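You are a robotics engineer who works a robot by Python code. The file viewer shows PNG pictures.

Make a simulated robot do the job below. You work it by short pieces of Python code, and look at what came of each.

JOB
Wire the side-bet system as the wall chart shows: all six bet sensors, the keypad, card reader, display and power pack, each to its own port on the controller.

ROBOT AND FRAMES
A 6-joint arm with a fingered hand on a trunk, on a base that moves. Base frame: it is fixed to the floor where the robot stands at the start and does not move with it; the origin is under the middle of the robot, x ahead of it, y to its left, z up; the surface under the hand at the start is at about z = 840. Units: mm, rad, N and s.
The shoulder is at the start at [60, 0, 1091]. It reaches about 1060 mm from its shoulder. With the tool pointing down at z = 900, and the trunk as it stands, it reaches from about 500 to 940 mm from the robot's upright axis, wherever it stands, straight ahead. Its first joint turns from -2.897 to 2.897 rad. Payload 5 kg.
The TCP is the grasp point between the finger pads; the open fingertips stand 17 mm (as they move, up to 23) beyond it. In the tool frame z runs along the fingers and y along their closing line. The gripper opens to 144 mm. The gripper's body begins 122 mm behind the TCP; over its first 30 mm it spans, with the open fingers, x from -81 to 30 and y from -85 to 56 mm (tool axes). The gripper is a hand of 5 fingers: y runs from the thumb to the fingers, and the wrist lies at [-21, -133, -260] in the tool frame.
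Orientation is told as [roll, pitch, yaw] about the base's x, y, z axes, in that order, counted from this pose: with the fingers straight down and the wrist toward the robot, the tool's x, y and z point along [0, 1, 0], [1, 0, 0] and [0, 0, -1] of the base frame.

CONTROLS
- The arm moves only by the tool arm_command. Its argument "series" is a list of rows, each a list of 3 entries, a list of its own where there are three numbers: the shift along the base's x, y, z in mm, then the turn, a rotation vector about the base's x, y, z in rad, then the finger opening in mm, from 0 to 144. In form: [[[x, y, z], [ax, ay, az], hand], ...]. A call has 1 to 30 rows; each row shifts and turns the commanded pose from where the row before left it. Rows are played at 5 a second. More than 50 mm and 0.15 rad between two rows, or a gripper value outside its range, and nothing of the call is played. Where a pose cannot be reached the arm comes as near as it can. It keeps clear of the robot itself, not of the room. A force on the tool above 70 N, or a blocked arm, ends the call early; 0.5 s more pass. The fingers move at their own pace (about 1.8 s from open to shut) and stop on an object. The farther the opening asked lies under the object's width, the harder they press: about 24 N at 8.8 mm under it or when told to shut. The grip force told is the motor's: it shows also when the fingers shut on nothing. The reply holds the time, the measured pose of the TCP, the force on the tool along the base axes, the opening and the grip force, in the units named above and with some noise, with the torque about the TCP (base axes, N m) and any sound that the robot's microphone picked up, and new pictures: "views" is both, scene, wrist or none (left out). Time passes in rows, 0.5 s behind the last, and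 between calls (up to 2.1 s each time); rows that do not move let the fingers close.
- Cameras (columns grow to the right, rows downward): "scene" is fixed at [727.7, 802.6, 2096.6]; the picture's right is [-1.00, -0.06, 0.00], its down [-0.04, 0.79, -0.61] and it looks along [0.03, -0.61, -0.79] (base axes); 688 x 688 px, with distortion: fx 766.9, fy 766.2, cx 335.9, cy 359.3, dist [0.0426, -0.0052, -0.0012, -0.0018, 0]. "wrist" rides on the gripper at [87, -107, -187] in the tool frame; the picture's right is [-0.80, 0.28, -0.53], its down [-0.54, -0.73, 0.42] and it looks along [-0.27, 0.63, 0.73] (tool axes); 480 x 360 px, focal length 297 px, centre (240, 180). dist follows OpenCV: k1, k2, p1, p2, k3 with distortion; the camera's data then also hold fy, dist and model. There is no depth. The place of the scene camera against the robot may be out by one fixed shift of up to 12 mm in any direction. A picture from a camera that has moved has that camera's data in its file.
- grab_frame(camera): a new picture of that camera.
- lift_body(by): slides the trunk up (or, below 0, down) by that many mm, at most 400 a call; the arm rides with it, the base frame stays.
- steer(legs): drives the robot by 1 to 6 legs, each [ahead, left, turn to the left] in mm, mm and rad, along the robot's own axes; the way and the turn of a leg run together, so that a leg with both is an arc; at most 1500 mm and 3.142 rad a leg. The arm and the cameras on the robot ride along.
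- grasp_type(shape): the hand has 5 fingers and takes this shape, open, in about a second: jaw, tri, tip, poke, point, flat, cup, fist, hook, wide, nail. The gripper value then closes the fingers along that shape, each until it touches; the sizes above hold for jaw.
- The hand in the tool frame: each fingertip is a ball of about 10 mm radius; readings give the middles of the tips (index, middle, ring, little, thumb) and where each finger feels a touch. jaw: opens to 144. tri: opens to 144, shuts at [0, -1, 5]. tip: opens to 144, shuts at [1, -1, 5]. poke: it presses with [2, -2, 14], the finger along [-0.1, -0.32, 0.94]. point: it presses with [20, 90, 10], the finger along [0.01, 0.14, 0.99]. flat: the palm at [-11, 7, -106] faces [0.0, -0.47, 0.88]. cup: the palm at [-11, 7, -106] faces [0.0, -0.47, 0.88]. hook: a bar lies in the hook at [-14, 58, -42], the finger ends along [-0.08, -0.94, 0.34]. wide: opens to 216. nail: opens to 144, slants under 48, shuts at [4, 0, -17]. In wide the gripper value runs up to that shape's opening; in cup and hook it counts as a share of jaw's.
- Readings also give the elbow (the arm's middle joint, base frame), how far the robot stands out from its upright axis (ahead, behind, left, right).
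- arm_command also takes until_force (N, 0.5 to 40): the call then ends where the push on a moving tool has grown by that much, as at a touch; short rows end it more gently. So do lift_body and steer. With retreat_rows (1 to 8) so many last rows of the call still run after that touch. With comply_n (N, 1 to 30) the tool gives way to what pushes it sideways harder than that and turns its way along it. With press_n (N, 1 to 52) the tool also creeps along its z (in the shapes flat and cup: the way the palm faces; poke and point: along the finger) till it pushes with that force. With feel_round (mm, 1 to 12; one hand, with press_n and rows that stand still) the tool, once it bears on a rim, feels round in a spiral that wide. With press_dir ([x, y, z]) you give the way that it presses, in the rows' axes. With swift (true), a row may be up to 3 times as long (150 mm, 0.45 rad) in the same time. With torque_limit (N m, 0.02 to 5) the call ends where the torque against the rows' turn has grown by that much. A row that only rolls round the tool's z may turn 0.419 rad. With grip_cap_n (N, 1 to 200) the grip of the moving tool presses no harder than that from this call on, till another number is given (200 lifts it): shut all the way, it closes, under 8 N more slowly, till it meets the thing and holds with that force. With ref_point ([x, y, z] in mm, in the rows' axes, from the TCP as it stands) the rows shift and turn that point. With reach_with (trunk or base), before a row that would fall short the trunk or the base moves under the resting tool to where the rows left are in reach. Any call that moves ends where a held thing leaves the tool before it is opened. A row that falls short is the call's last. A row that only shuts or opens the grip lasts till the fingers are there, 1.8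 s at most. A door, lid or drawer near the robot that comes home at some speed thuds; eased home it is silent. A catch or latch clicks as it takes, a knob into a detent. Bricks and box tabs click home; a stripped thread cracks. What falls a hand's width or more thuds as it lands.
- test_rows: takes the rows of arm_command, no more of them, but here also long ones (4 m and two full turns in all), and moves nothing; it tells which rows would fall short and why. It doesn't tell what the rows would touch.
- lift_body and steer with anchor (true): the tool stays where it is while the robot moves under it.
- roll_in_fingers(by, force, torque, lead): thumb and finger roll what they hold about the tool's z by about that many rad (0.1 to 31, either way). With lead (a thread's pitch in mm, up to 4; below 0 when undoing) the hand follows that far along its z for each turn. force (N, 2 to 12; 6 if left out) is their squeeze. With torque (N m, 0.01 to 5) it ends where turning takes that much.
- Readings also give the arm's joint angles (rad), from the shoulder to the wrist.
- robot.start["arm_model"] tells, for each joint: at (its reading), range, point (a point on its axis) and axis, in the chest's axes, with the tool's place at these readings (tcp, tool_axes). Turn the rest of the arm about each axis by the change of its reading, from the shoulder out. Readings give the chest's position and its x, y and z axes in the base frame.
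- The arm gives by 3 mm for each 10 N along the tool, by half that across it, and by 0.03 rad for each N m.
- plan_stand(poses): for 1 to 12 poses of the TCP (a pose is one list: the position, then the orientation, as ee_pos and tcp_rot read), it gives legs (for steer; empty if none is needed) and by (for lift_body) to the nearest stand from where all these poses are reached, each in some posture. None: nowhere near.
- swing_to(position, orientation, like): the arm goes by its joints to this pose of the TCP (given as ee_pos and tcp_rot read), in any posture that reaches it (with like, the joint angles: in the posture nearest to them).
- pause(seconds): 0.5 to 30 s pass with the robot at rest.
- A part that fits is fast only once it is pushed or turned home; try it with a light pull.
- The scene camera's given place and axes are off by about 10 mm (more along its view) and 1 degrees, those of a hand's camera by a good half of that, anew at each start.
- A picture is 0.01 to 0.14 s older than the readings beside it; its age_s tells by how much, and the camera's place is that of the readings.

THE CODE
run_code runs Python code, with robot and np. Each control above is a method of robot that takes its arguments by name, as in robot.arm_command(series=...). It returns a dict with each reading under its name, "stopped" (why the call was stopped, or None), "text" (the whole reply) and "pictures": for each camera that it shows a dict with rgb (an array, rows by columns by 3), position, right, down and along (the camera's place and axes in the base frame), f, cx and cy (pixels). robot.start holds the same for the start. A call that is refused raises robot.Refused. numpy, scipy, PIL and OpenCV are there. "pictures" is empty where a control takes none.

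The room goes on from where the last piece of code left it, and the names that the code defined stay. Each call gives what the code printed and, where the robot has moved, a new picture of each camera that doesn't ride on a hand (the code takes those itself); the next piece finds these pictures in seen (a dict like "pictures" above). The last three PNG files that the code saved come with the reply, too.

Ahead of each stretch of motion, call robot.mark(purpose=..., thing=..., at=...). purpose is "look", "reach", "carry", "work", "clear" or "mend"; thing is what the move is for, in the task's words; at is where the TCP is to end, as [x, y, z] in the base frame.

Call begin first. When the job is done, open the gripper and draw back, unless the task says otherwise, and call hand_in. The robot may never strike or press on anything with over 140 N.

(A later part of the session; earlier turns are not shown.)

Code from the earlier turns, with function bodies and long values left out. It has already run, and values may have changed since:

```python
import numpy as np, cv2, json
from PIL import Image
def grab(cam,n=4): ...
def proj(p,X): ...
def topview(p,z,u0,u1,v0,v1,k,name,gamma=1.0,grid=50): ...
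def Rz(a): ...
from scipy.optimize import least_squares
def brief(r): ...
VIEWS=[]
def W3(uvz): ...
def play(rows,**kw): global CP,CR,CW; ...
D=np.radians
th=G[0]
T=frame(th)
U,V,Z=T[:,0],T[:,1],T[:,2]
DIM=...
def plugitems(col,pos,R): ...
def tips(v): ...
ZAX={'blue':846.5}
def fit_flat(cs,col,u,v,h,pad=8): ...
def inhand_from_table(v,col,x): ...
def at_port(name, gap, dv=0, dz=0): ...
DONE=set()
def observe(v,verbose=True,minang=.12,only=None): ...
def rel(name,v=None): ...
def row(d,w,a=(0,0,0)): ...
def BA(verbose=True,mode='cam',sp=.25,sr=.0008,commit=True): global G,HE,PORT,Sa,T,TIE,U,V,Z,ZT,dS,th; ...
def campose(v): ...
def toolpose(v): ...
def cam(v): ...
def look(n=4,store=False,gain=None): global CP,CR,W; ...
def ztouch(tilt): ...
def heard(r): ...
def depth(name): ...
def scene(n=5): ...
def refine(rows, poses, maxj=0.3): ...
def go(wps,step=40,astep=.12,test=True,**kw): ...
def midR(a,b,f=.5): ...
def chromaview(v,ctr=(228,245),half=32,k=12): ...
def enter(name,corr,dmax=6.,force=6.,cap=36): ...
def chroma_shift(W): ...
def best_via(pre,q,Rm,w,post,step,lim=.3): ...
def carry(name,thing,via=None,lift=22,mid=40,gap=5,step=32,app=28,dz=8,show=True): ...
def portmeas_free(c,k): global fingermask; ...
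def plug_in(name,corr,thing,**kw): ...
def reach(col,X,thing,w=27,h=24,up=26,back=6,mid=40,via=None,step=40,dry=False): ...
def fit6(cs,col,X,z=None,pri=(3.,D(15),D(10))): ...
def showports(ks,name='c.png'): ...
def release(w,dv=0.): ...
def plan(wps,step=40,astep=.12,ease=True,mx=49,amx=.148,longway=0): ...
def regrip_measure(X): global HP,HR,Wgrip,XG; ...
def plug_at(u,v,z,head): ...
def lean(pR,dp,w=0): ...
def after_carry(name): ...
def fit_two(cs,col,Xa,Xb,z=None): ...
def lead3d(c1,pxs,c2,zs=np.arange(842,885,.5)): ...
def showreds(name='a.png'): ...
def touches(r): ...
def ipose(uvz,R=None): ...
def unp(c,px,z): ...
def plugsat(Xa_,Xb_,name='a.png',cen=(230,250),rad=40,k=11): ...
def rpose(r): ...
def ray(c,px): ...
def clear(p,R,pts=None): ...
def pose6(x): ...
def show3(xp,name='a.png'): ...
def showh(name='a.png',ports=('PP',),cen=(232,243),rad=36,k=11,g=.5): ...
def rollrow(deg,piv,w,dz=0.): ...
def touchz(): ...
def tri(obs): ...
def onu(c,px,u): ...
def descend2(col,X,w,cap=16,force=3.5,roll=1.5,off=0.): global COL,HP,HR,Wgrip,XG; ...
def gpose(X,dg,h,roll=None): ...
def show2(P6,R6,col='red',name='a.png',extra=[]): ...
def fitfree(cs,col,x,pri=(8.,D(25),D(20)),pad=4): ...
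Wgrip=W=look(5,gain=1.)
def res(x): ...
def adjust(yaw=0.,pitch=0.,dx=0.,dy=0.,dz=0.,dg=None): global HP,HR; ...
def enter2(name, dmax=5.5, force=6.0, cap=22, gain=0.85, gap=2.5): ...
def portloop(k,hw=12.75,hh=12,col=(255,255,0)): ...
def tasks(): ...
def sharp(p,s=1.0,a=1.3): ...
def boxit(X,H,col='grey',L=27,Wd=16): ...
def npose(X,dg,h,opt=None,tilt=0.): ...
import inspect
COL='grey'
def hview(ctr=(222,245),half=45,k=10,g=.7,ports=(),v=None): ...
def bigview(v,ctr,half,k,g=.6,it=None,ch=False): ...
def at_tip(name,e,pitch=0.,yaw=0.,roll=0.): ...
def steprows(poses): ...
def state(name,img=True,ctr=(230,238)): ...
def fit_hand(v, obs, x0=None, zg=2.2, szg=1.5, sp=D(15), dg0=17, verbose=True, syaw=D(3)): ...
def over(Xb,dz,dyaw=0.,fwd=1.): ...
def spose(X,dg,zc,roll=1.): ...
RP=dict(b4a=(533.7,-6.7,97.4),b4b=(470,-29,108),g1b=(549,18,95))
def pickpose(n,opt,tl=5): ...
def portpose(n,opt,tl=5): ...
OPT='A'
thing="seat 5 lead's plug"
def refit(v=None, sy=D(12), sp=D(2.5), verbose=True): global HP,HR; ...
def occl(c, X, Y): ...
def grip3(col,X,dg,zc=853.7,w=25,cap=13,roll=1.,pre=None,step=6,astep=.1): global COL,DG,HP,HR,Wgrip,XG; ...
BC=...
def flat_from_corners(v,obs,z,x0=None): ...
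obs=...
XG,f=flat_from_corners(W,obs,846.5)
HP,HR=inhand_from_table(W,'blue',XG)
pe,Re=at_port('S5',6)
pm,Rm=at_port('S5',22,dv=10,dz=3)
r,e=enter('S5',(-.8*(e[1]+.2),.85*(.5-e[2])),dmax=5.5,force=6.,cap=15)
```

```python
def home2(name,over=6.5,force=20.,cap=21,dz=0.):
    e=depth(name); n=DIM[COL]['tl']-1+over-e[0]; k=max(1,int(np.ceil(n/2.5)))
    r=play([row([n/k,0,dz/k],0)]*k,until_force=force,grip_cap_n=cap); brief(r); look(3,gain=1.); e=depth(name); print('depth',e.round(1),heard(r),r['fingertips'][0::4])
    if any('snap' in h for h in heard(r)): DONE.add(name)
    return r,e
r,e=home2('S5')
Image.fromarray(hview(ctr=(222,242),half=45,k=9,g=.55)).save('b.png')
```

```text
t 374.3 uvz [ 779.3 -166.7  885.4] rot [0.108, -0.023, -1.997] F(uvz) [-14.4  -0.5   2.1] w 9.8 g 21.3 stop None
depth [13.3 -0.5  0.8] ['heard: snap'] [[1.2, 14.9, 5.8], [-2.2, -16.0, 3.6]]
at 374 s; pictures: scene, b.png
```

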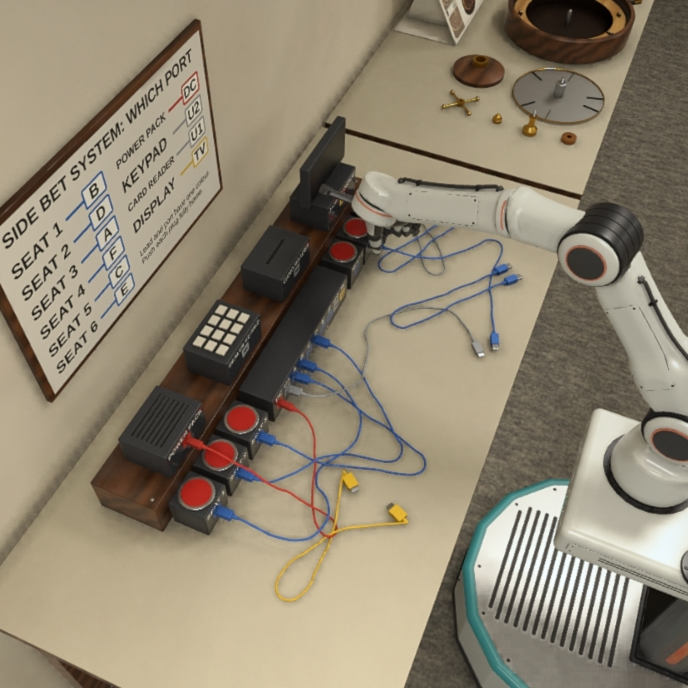

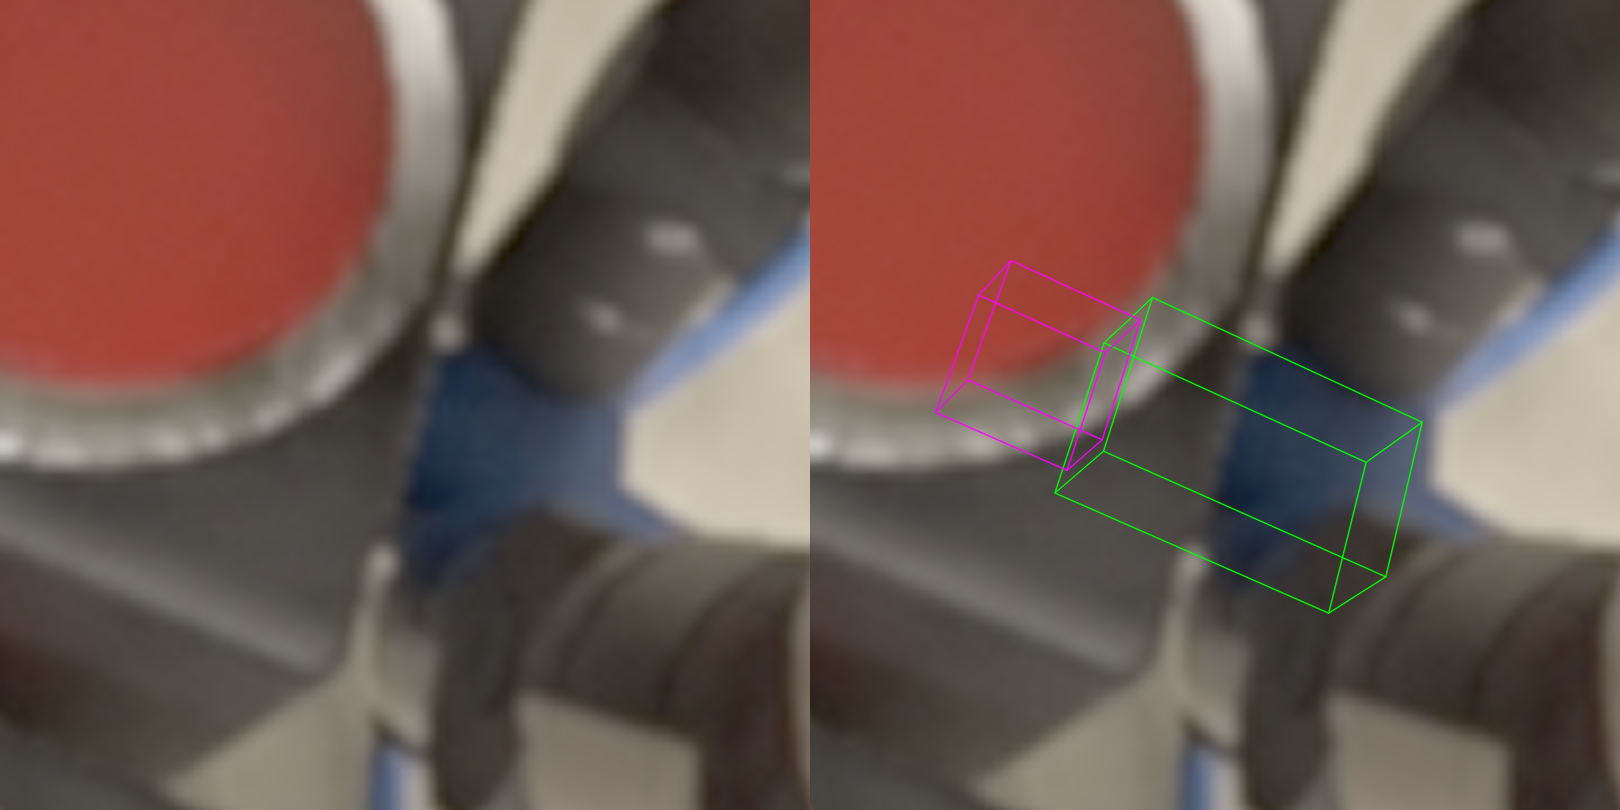

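```python
SC=scene(4); f=fit_flat([SC],'blue',*RP['b4b'][:2],D(RP['b4b'][2])); print(f[:2],np.degrees(f[2]))
X=f; thing="seat 5 lead's other plug, for port C"; TL=D(6); DG=21.
robot.mark(purpose="clear",thing="seat 5 plug",at=(CP+Z*28-U*12).round().tolist())
r=play([row([-3.5,0,0],22),row([-1.5,0,2],27)]); brief(r); look(1,gain=1.)
pg,Rg=spose(X,DG,853.7+22)
robot.mark(purpose="reach",thing=thing,at=spose(X,DG,853.7)[0].round().tolist())
wp=best_via([(CP+Z*26-U*10,CR,27)],W3([610,-100,925]),midR(CR,Rg),27,[(pg,Rg,27)],42,.4)
r=go(wp,42); print(r['joint angles'])
look(2,gain=1.); look(6,store=True); X2=fit_flat([cam(W)],'blue',*X); print(X2[:2],np.degrees(X2[2]))
it=plugitems('blue',W3([X2[0],X2[1],ZAX['blue']]),Rz(th+X2[2]))
Image.fromarray(bigview(W,(215,250),70,7,g=.7,it=it)).save('a.png')
SC=scene(4); topview(SC,845,400,830,-450,220,2.2,'b.png',grid=50);
```

```text
[470.418 -28.968] 109.06900597583144
t 375.3 uvz [ 780.  -165.6  886.3] rot [0.114, -0.023, -1.995] F(uvz) [ 0.1 -0.7  0.1] w 25.4 g 0.0 stop None
via (0, 0, 0) jump 0.37 end q [ 0.83 -0.09  0.    2.32  0.57  1.07 -1.96]
t 381.2 uvz [478.3 -50.1 882.4] rot [0.102, -0.018, -0.024] F(uvz) [ 0.2 -0.8 -0.8] w 28.6 g 0.0 stop None
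[0.831, -0.096, 0.0, 2.323, 0.572, 1.068, -1.962]
[469.81  -28.839] 109.82361998686943
at 381 s; pictures: scene, a.png, b.png
```

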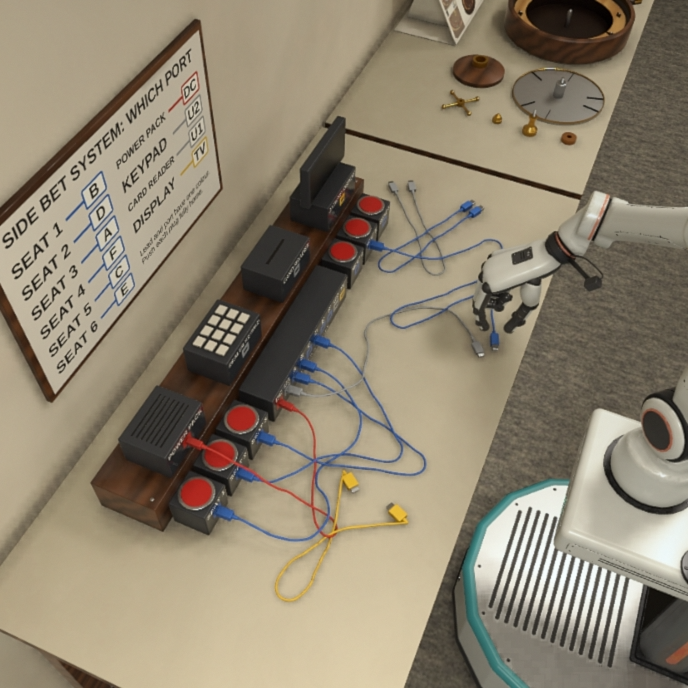

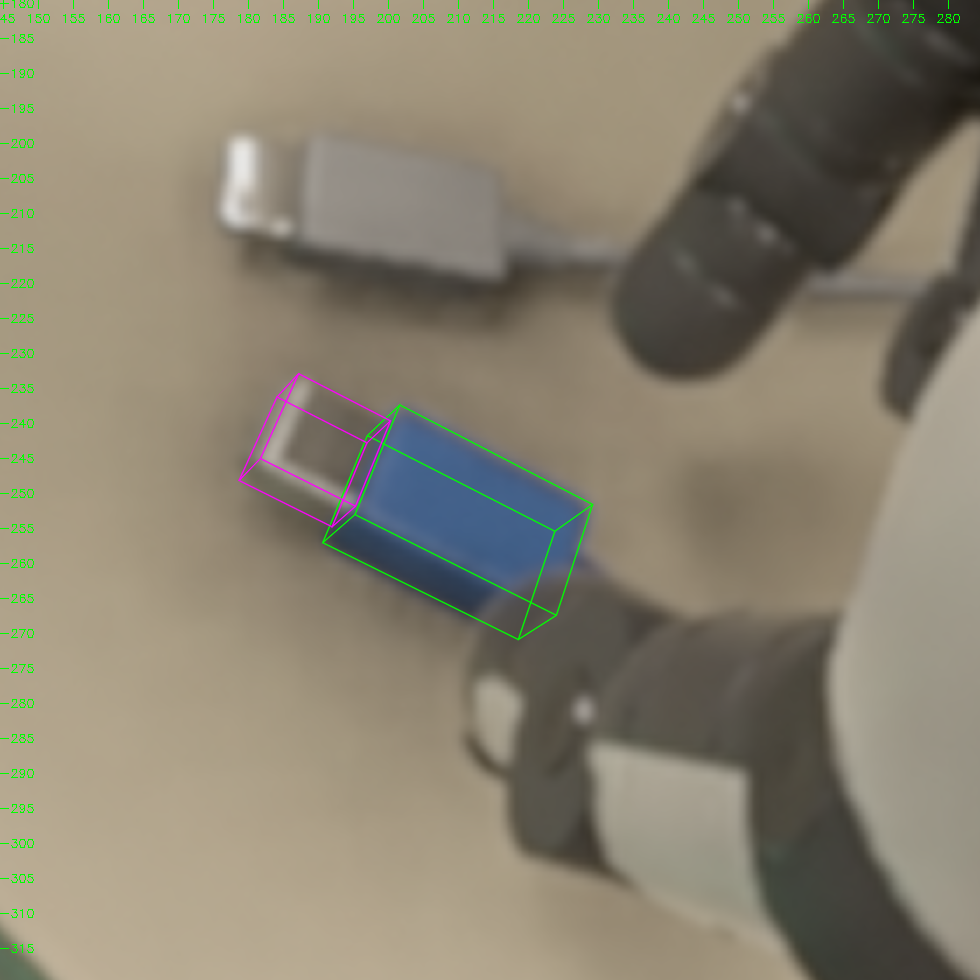

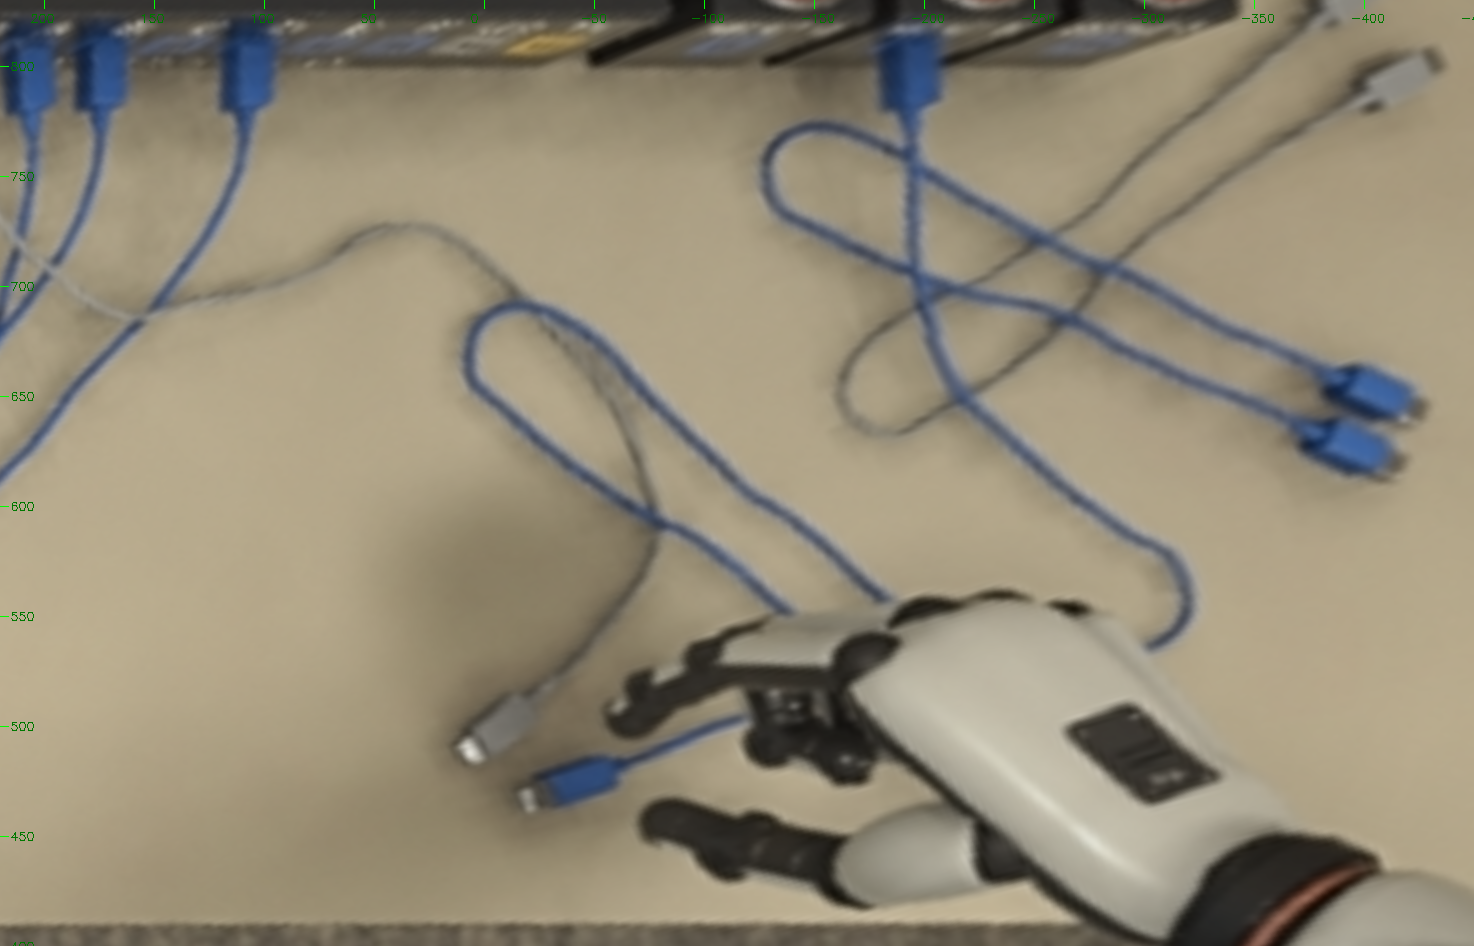

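```python
r=grip3('blue',X2,21.,zc=853.7,w=25,cap=13,roll=2.,step=8)
Image.fromarray(np.hstack([bigview(W,(220,242),30,15,g=.6),hview(ctr=(220,242),half=30,k=15,g=.6)[:,900:]])).save('b.png')
```

```text
t 383.7 uvz [477.9 -46.7 857.7] rot [0.106, -0.038, -0.025] F(uvz) [0.1 0.3 0. ] w 12.4 g 13.3 stop None
before [468.6 -28.1] 108.9 after [470.8 -27.2] 112.0 HP [19.8 -0.8 13.4] yaw in hand -3.1
[[492.7, -40.9, 853.8], [462.7, -51.8, 853.2]] [array([484.9, -42.9, 853.3]), array([469.9, -49.2, 854.4])] [[0.5, 15.7, 4.6], [0.0, -16.2, 4.0]]
refit yaw,pitch [-1.   5.2] d [ 0.5 -0.   0.8]
at 384 s; pictures: scene, b.png
```

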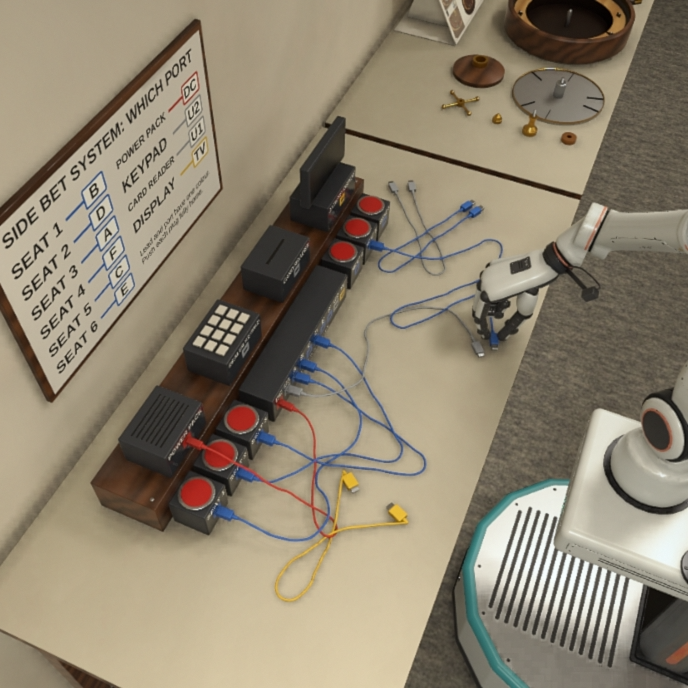

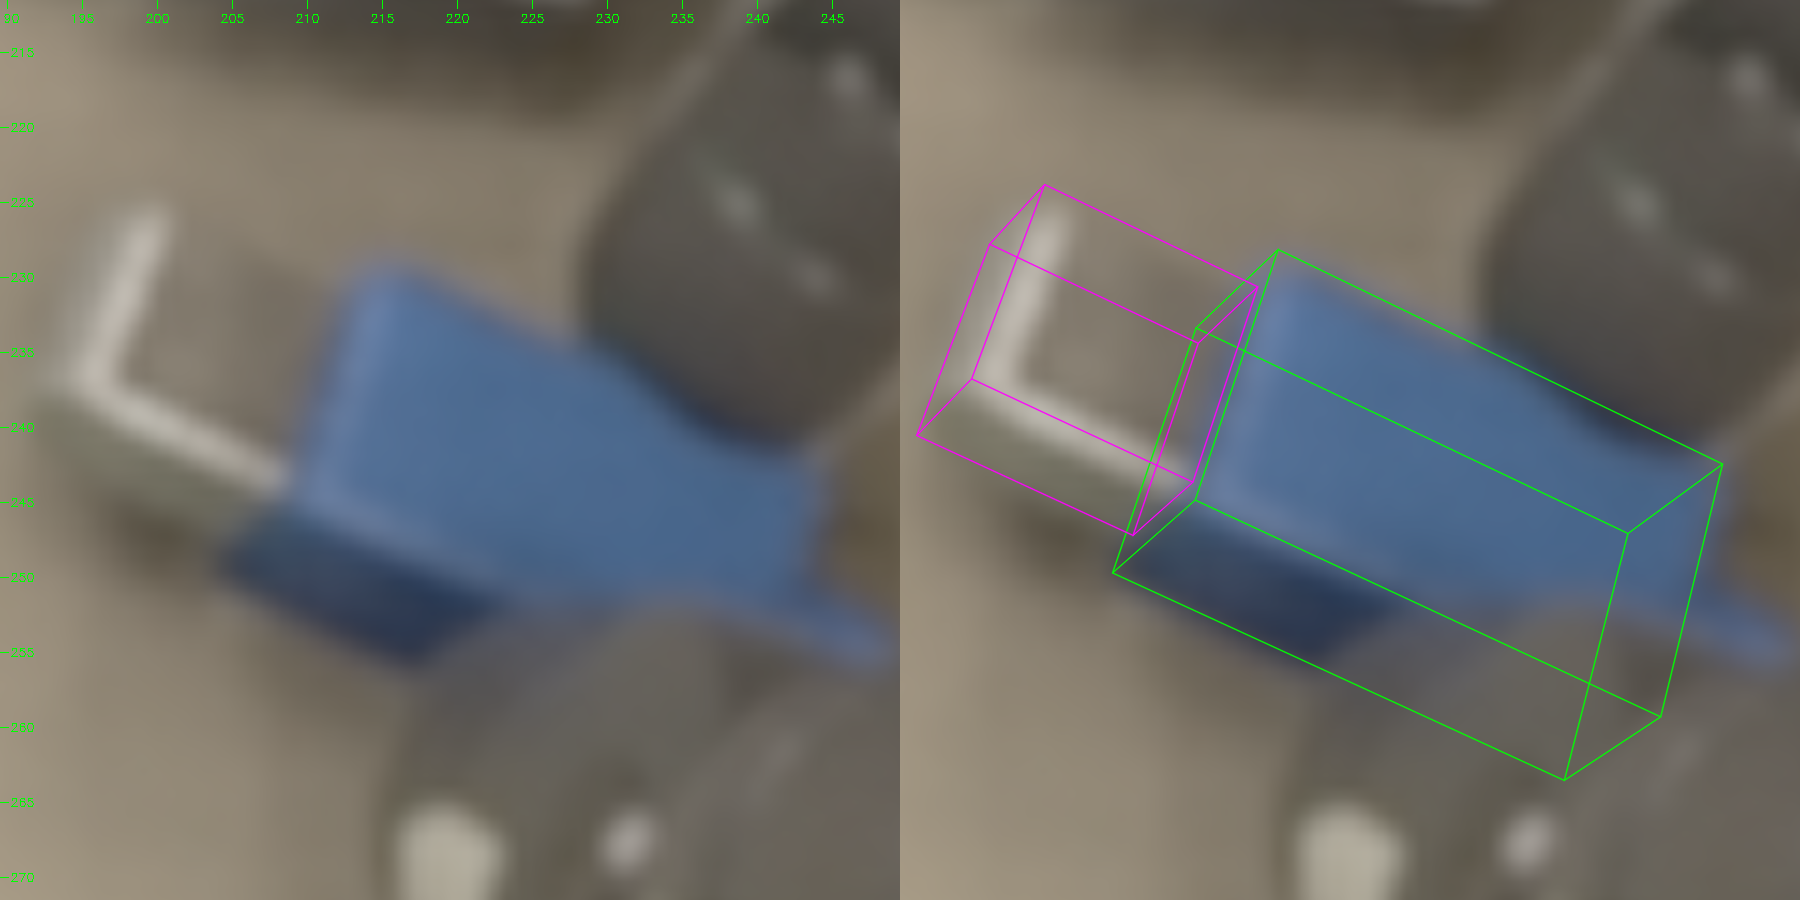

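```python
obs=[(BC['FF'],(215.,228.4)),(BC['NF'],(209.2,245.5)),(BC['NFb'],(203.7,249.4)),(BC['FR'],(244.8,242.)),(BC['tN'],(195.,237.6)),(BC['tF'],(200.,224.8))]
XG,f=flat_from_corners(W,obs,846.5); print(XG[:2].round(1),np.degrees(XG[2]).round(1),f.round(1))
P_,Q_=fit_hand(W,obs,x0=[20,0,13,0,D(6),0],dg0=20,zg=7.,szg=2,syaw=D(4))
HP,HR=inhand_from_table(W,'blue',XG); print(HP); DG=20.
pe,Re=at_tip('C',[-5,0,10],5.5,0.); pm,Rm=at_tip('C',[-26,-6,24],4.,2.)
robot.mark(purpose="carry",thing=thing,at=at_port('C',-12)[0].round().tolist())
wp=best_via([(CP+Z*20+V*3,CR,0)],W3([590,50,920]),midR(CR,Re),0,[(pm,Rm,0),(pe,Re,0)],32,.33)
r=go(wp,32); print(r.get('touch'),r['fingertips'][0::4])
look(2,gain=1.); look(8,store=True); e=rel('C',W); print((tips(W)@T).round(1).tolist()); observe(W)
p,R=toolpose(W); it=plugitems(COL,p+R@HP,R@HR)+plugitems('blue',PORT['B'],Rz(th))[:1]+plugitems('blue',PORT['D'],Rz(th))[:1]
Image.fromarray(np.hstack([bigview(W,(220,242),30,15,g=.55),bigview(W,(220,242),30,15,g=.55,it=it)])).save('a.png'); Image.fromarray(bigview(W,(215,240),75,6,g=.55,it=it)).save('b.png')
```

```text
[470.8 -27.5] 113.1 [-0.3  0.2  0.5 -0.5  0.6  0.4 -0.3  0.3  0.  -0.3 -0.6 -0.1]
HP [19.5 -0.7 13.4] yaw,pitch,roll [ 4.4  5.3 -1.1] +- [0.9 1.8 2. ] grip at [-20.1  -0.1   7.2] res [-0.2  0.2  0.5 -0.1  1.  -0.2 -0.4  0.5 -0.1 -0.1 -0.8 -0.4 -0.2  0.1 -0.  -0.9 -0.6  0.4]
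[19.476 -0.884 13.379]
via (40, 40, 20) jump 0.44 end q [-0.29  0.68  0.    1.22 -1.22  1.84  1.48]
t 390.1 uvz [762.5 161.2 896.7] rot [0.004, -0.048, -1.991] F(uvz) [-0.5 -0.9 -0.3] w 12.1 g 12.9 stop None
[[1.0, 7.9, 5.1], None, None, None, [0.9, -7.9, 3.3]] [[1.7, 14.4, 5.4], [0.8, -15.9, 3.9]]
tip-port uvz [-5.22 -0.34  8.8 ] roll,pitch,yaw [-0.23  5.88  0.13]
[[763.2, 146.5, 892.2], [764.3, 176.8, 892.3]]
b4 [ 1.7  0.2 25.4] 0.04
at 391 s; pictures: scene, a.png, b.png
```

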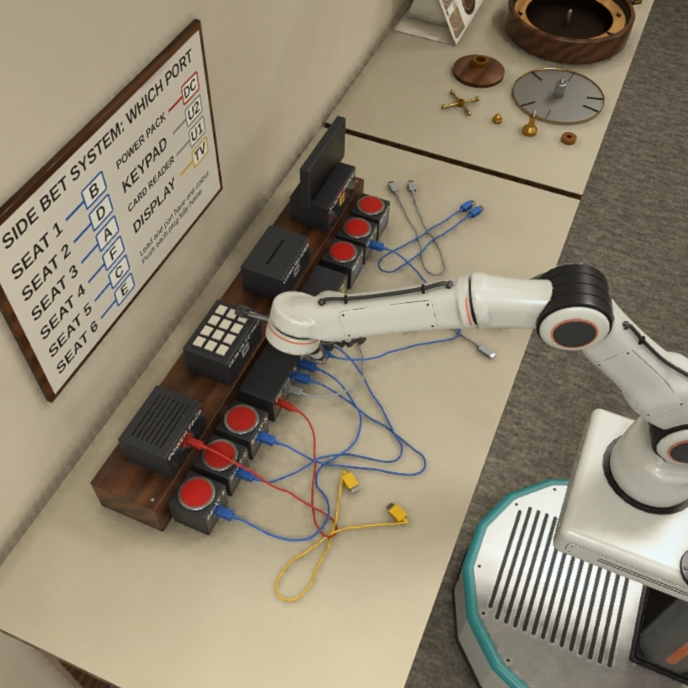

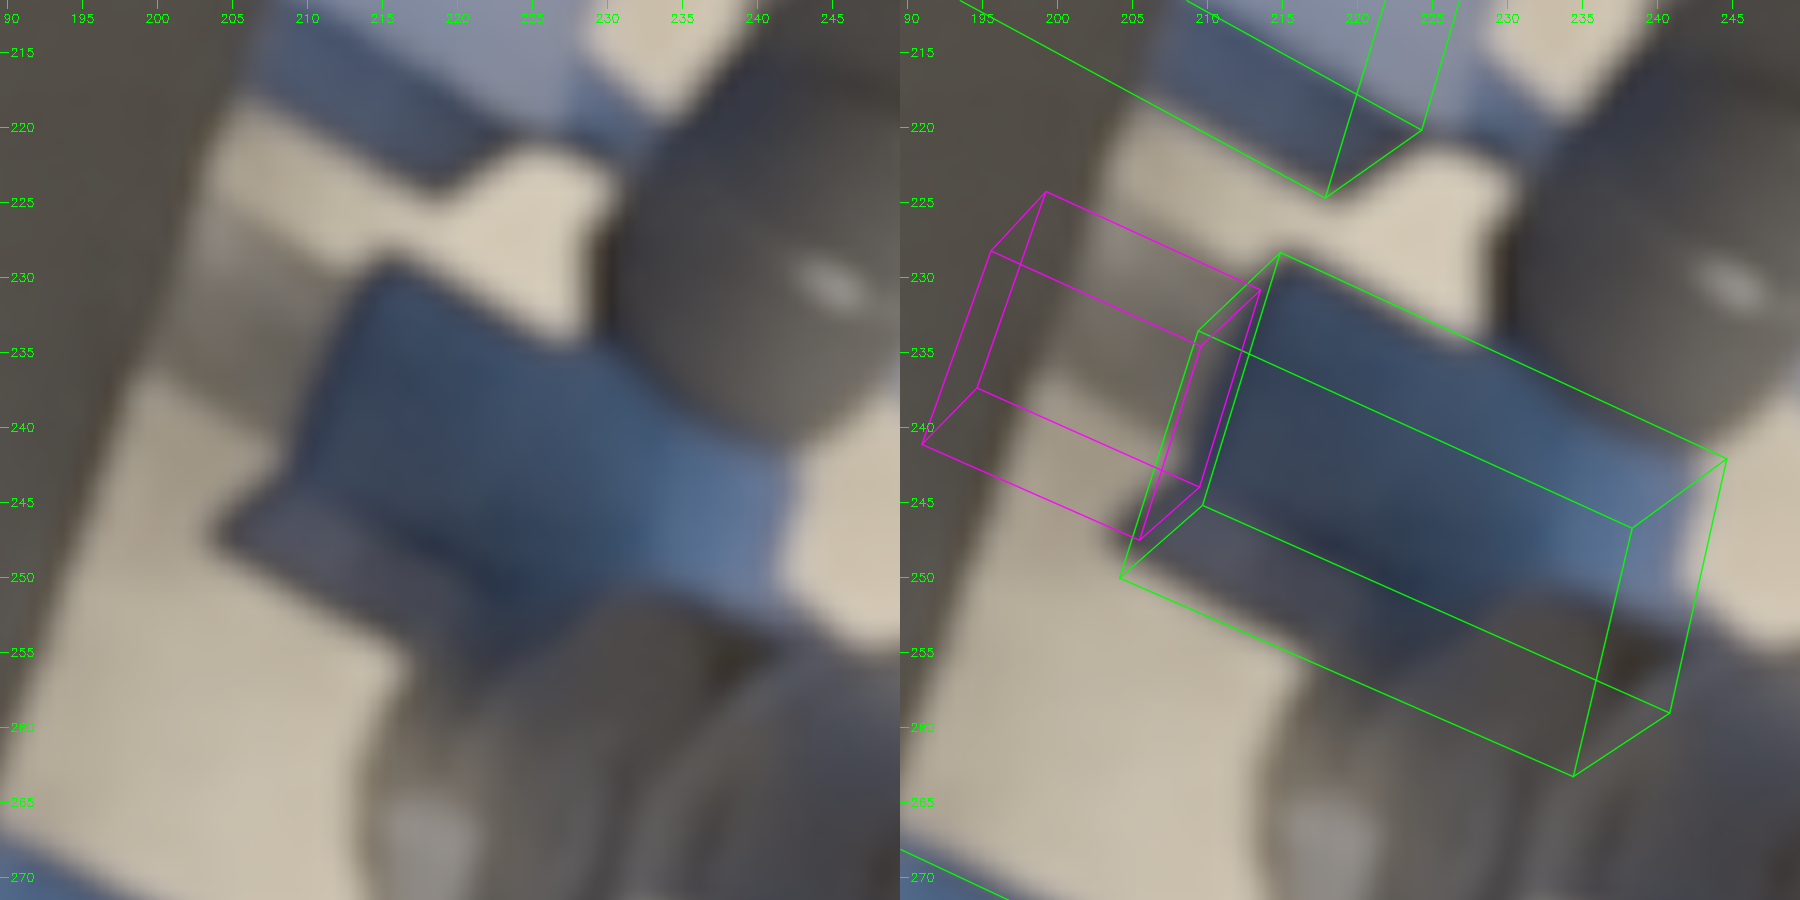

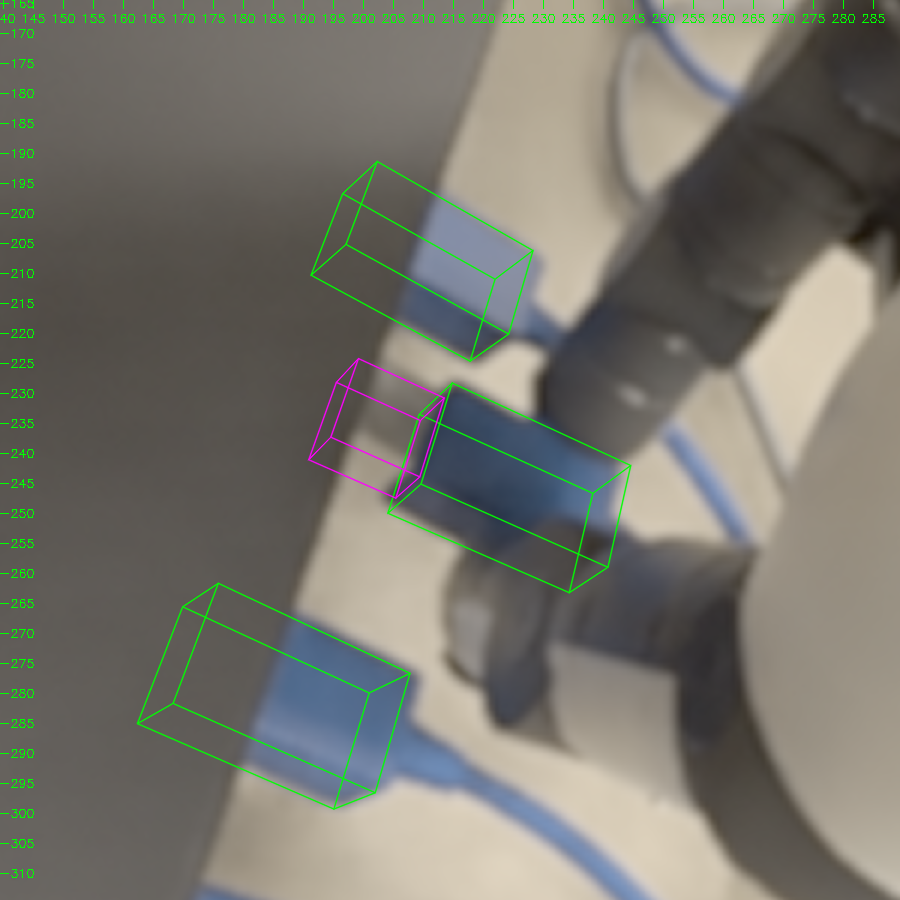

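```python
adjust(yaw=-3.2,dx=.6,dg=20.); rel('C',W)
robot.mark(purpose="work",thing=thing,at=at_port('C',-12)[0].round().tolist())
r=play(steprows([at_tip('C',[-2.8,-.3,6.5],5.5,0.),at_tip('C',[-2,-.2,3.],5.5,0.),at_tip('C',[-2,-.2,.4],5.5,0.)]),until_force=4.); brief(r)
state('C',ctr=(222,242))
```

```text
tip-port uvz [-4.67 -2.15  8.75] roll,pitch,yaw [-0.4   5.87 -3.06]
t 392.2 uvz [764.9 161.8 889.5] rot [0.009, -0.035, -1.944] F(uvz) [-1.5 -1.   0.4] w 11.8 g 12.4 stop None
tip-port uvz [-1.83  0.73  2.25] roll,pitch,yaw [ 0.22  5.49 -0.27]
[] [[765.7, 146.0, 884.7], [766.2, 178.1, 885.8]] [[0.2, 9.2, 5.0], [1.8, -9.1, 4.7]] [0.8, 16.1, 6.1] [0.8, -15.9, 3.9]
at 393 s; pictures: scene, b.png
```

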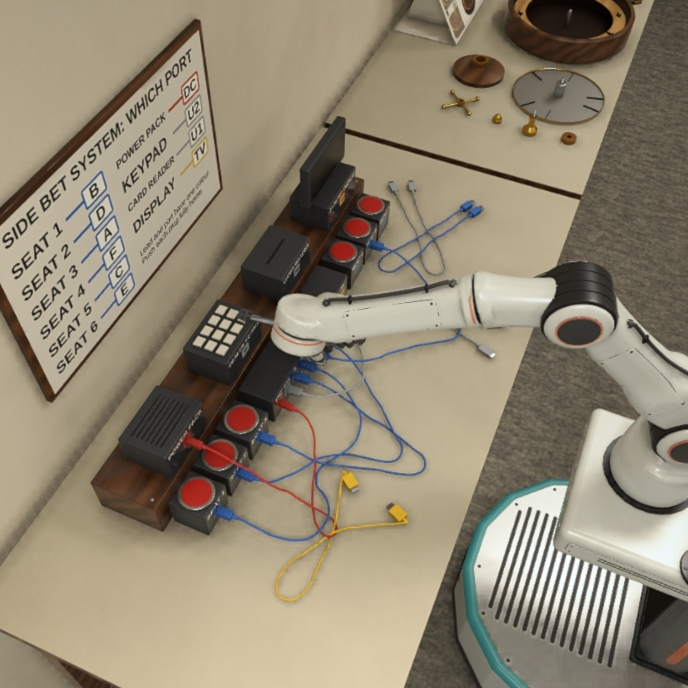

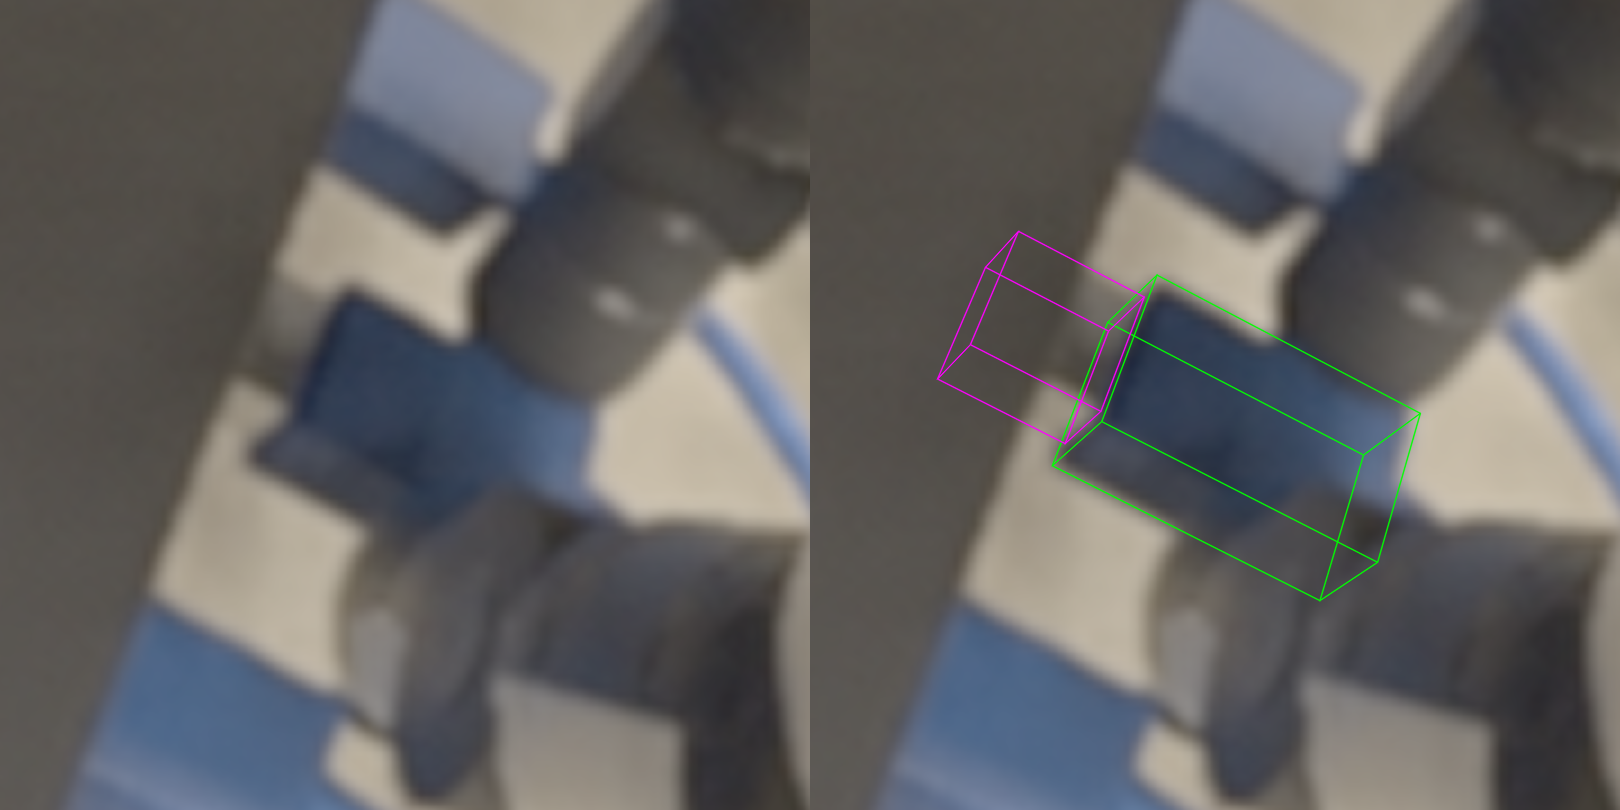

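```python
r=play([row([.5,-1.1,-.5],0),row([.2,0,-1.3],0)],until_force=4.); brief(r)
state('C',ctr=(222,242))
```

```text
t 393.2 uvz [765.2 159.5 888.9] rot [0.007, -0.036, -1.944] F(uvz) [-1.2  0.4  0.2] w 11.9 g 13.0 stop None
tip-port uvz [-1.36 -2.63  0.72] roll,pitch,yaw [ 0.19  5.54 -0.27]
[] [[766.2, 142.7, 883.2], [766.7, 174.7, 884.3]] [[0.6, 8.4, 5.4], [0.8, -9.7, 4.9]] [0.8, 16.1, 6.1] [0.8, -15.9, 3.9]
at 393 s; pictures: scene, b.png
```

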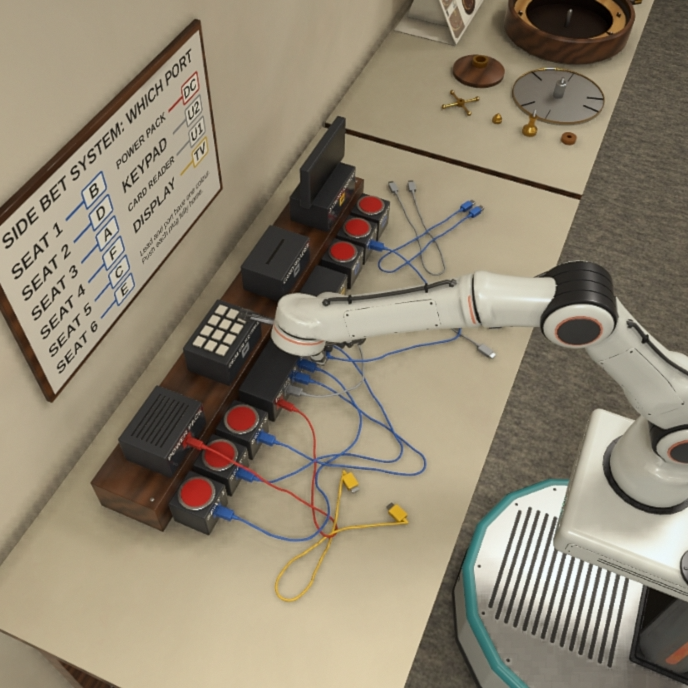

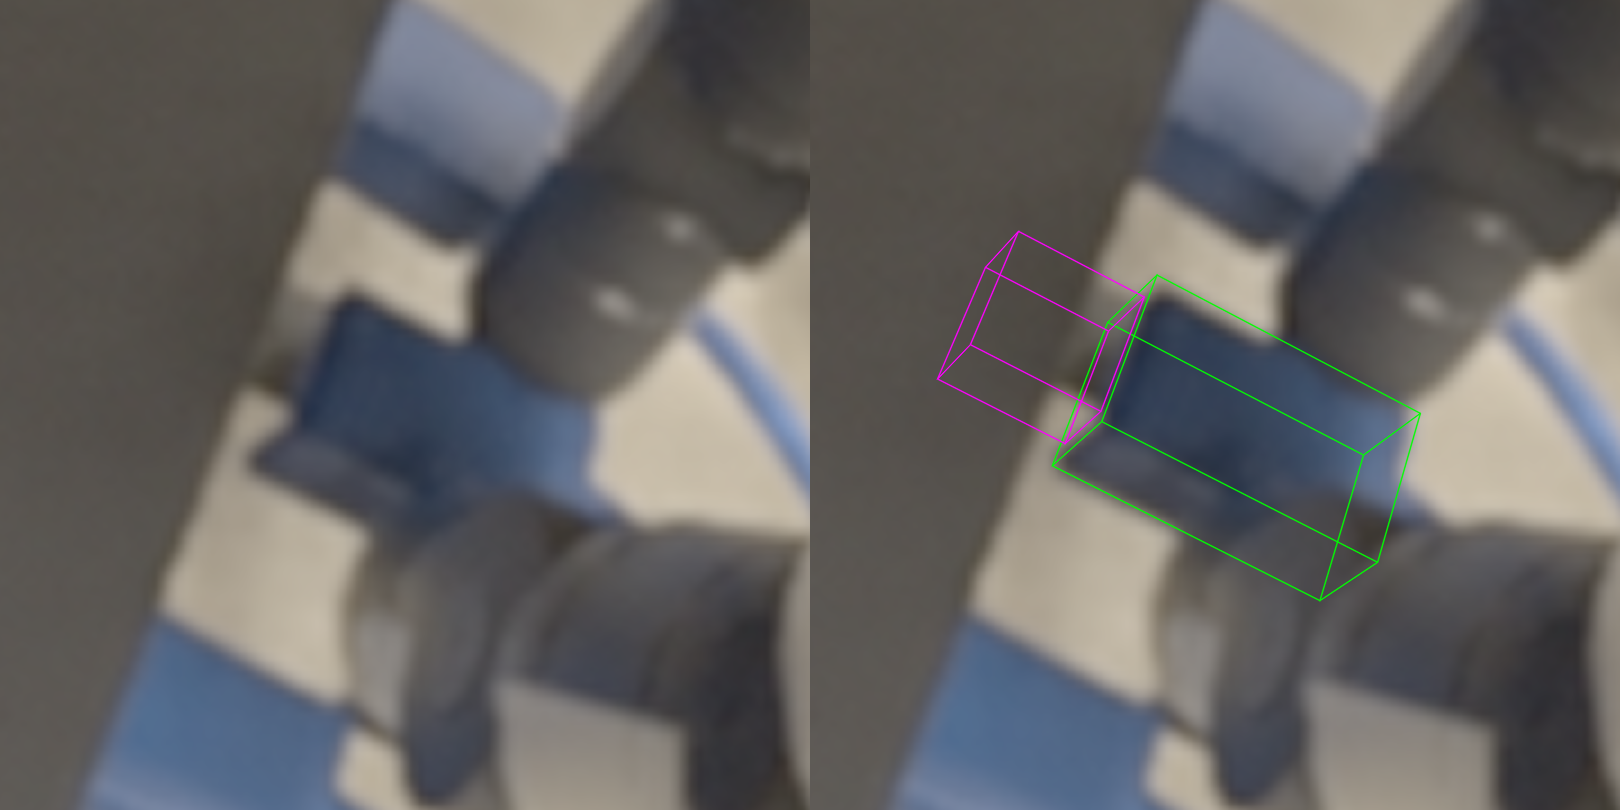

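```python
def edgeoff(v,P0,P1,feature,n=12,half=4.):
    # signed pixel offset of the strongest edge from the model line P0-P1 (normal points image-down)
    from scipy.ndimage import map_coordinates as mc
    c=cam(v); a,b=proj(c,np.array([P0,P1])); t=(b-a)/np.linalg.norm(b-a); nn=np.array([-t[1],t[0]]); nn*=np.sign(nn[1])
    s=np.arange(-half,half+.01,.1); pr=np.mean([mc(feature,[(q+s[:,None]*nn)[:,1],(q+s[:,None]*nn)[:,0]],order=3) for q in np.linspace(a,b,n)],0)
    g=np.abs(np.gradient(pr)); w=np.maximum(g-.5*g.max(),0); o=(s*w).sum()/w.sum()
    k=(proj(c,(P0+P1)/2+V)-proj(c,(P0+P1)/2))@nn; return round(o,2),round(o/k,2)
def nb(v,name,side):
    c=cam(v); f=c['f32'][...,0].astype(float); d=DIM['blue']
    y,z=(-d['W']/2,d['H']/2) if side=='far' else (d['W']/2,-d['H']/2)
    return edgeoff(v,PORT[name]-U*17+V*y+Z*z,PORT[name]-U*24+V*y+Z*z,f)
look(8)
for v in (VIEWS[-1],W): print(v['read']['time'],'B far',nb(v,'B','far'),'B near',nb(v,'B','near'),'D near',nb(v,'D','near'),'D far',nb(v,'D','far'),'readings',(np.array(v['read']['ee_pos'])@T).round(1),'cam',(campose(v)[0]@T).round(1))
rel('C',W); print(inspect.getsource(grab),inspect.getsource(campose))
```

```text
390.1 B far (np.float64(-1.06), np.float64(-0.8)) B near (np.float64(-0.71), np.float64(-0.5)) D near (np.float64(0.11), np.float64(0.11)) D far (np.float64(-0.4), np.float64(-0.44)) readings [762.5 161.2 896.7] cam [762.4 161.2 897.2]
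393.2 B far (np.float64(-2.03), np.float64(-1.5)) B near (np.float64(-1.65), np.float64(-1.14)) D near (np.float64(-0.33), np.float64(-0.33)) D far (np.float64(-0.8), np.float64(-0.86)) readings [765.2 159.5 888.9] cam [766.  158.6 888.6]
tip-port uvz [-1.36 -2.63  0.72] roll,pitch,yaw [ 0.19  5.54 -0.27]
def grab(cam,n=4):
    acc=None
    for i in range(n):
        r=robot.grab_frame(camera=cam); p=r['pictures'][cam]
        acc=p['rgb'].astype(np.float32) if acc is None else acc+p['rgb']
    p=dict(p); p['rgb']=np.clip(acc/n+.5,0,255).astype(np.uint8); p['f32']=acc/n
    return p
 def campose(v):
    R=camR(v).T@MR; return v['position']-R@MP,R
at 393 s; pictures: none, as the robot has not moved
```

```python
r=play([row([.8,1.0,-.3],0),row([2,0,-.1],0),row([2,0,-.3],0),row([1.5,0,-.4],0)],until_force=6.5,grip_cap_n=15); brief(r)
state('C',ctr=(222,242))
```

```text
t 394.7 uvz [766.  161.4 887.4] rot [0.009, -0.037, -1.947] F(uvz) [-2.1  0.1  0.2] w 11.6 g 15.2 stop stopped in row 4: the force on the tool changed by as much as was asked; the commanded pose now lies on the row's line, as far along as the tool got
tip-port uvz [-0.46 -0.34 -0.93] roll,pitch,yaw [ 0.1   5.54 -0.43]
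[] [[767.0, 145.1, 881.6], [766.4, 177.5, 882.3]] [[0.0, 10.8, 4.8], [0.6, -8.1, 4.2]] [0.8, 16.1, 6.1] [-0.5, -16.3, 4.2]
at 395 s; pictures: scene, b.png
```

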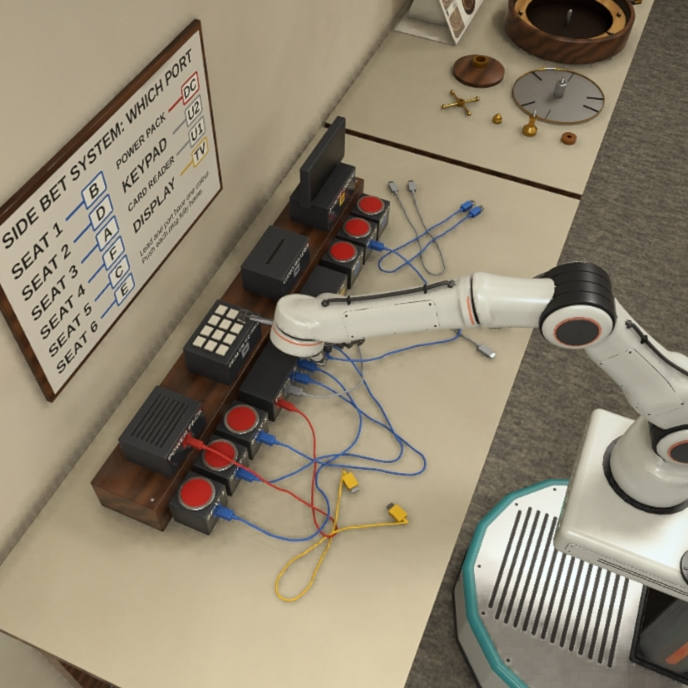

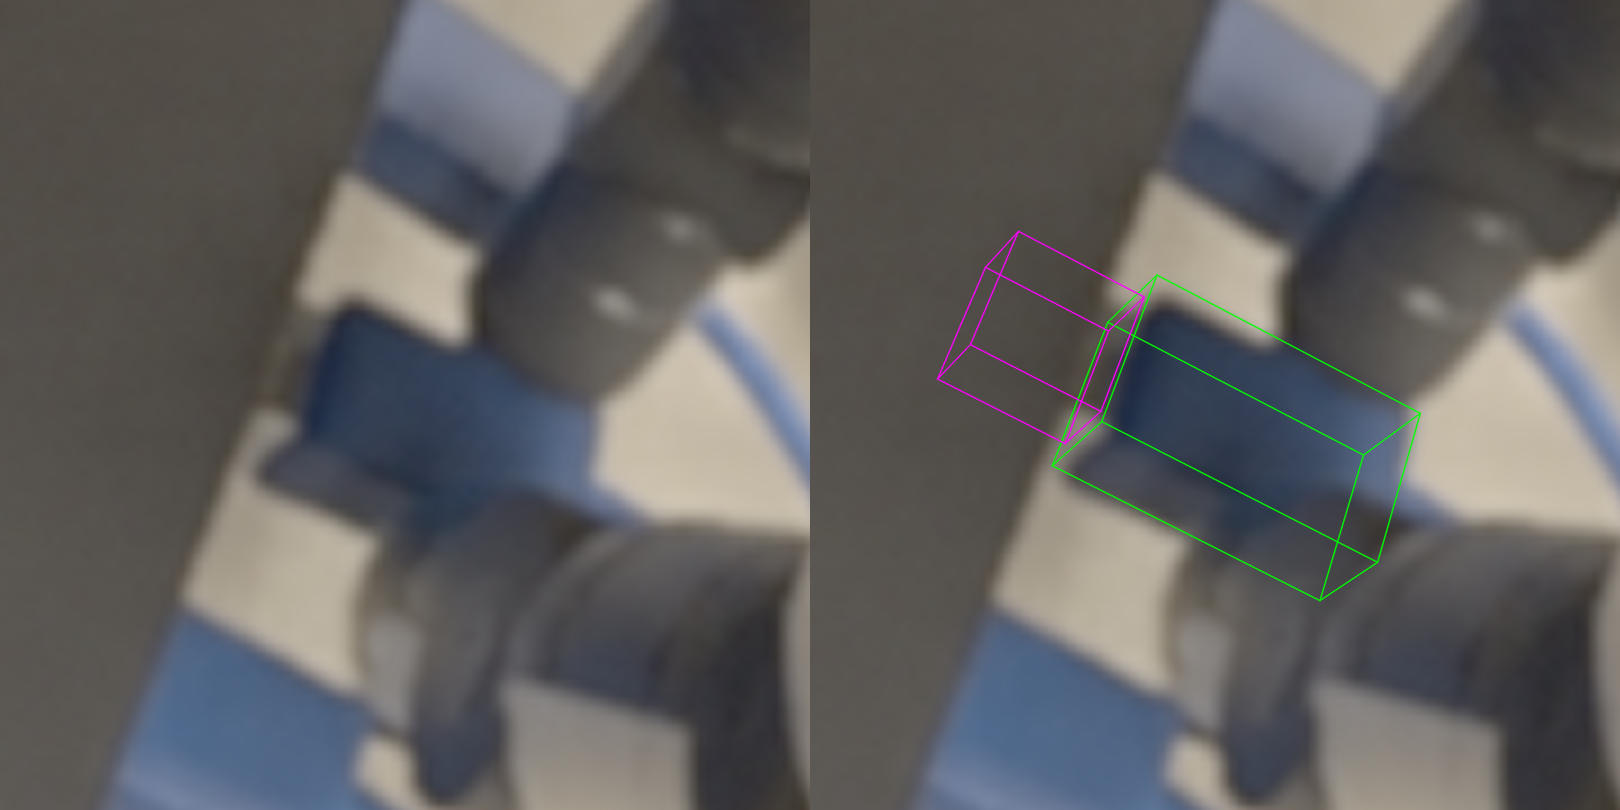

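```python
r=play(steprows([at_tip('C',[-3.5,-.4,-.3],6.5,0.),at_tip('C',[-3.,-.5,.6],8.5,0.),at_tip('C',[-1.5,-.5,.6],8.5,0.)]),until_force=5.); brief(r)
state('C',ctr=(222,242)); print('B far',nb(W,'B','far'),'D near',nb(W,'D','near'))
```

```text
t 395.7 uvz [765.8 161.9 892.6] rot [-0.043, -0.04, -1.932] F(uvz) [-2.1  0.1  0.3] w 11.7 g 14.6 stop None
tip-port uvz [-1.49 -0.16  2.59] roll,pitch,yaw [0.   8.55 0.26]
[] [[766.7, 144.9, 886.8], [765.7, 177.3, 887.5]] [[0.7, 10.8, 6.2], [1.0, -8.5, 5.1]] [0.8, 16.1, 6.1] [-0.5, -16.3, 4.2]
B far (np.float64(0.65), np.float64(0.5)) D near (np.float64(1.67), np.float64(1.73))
at 396 s; pictures: scene, b.png
```

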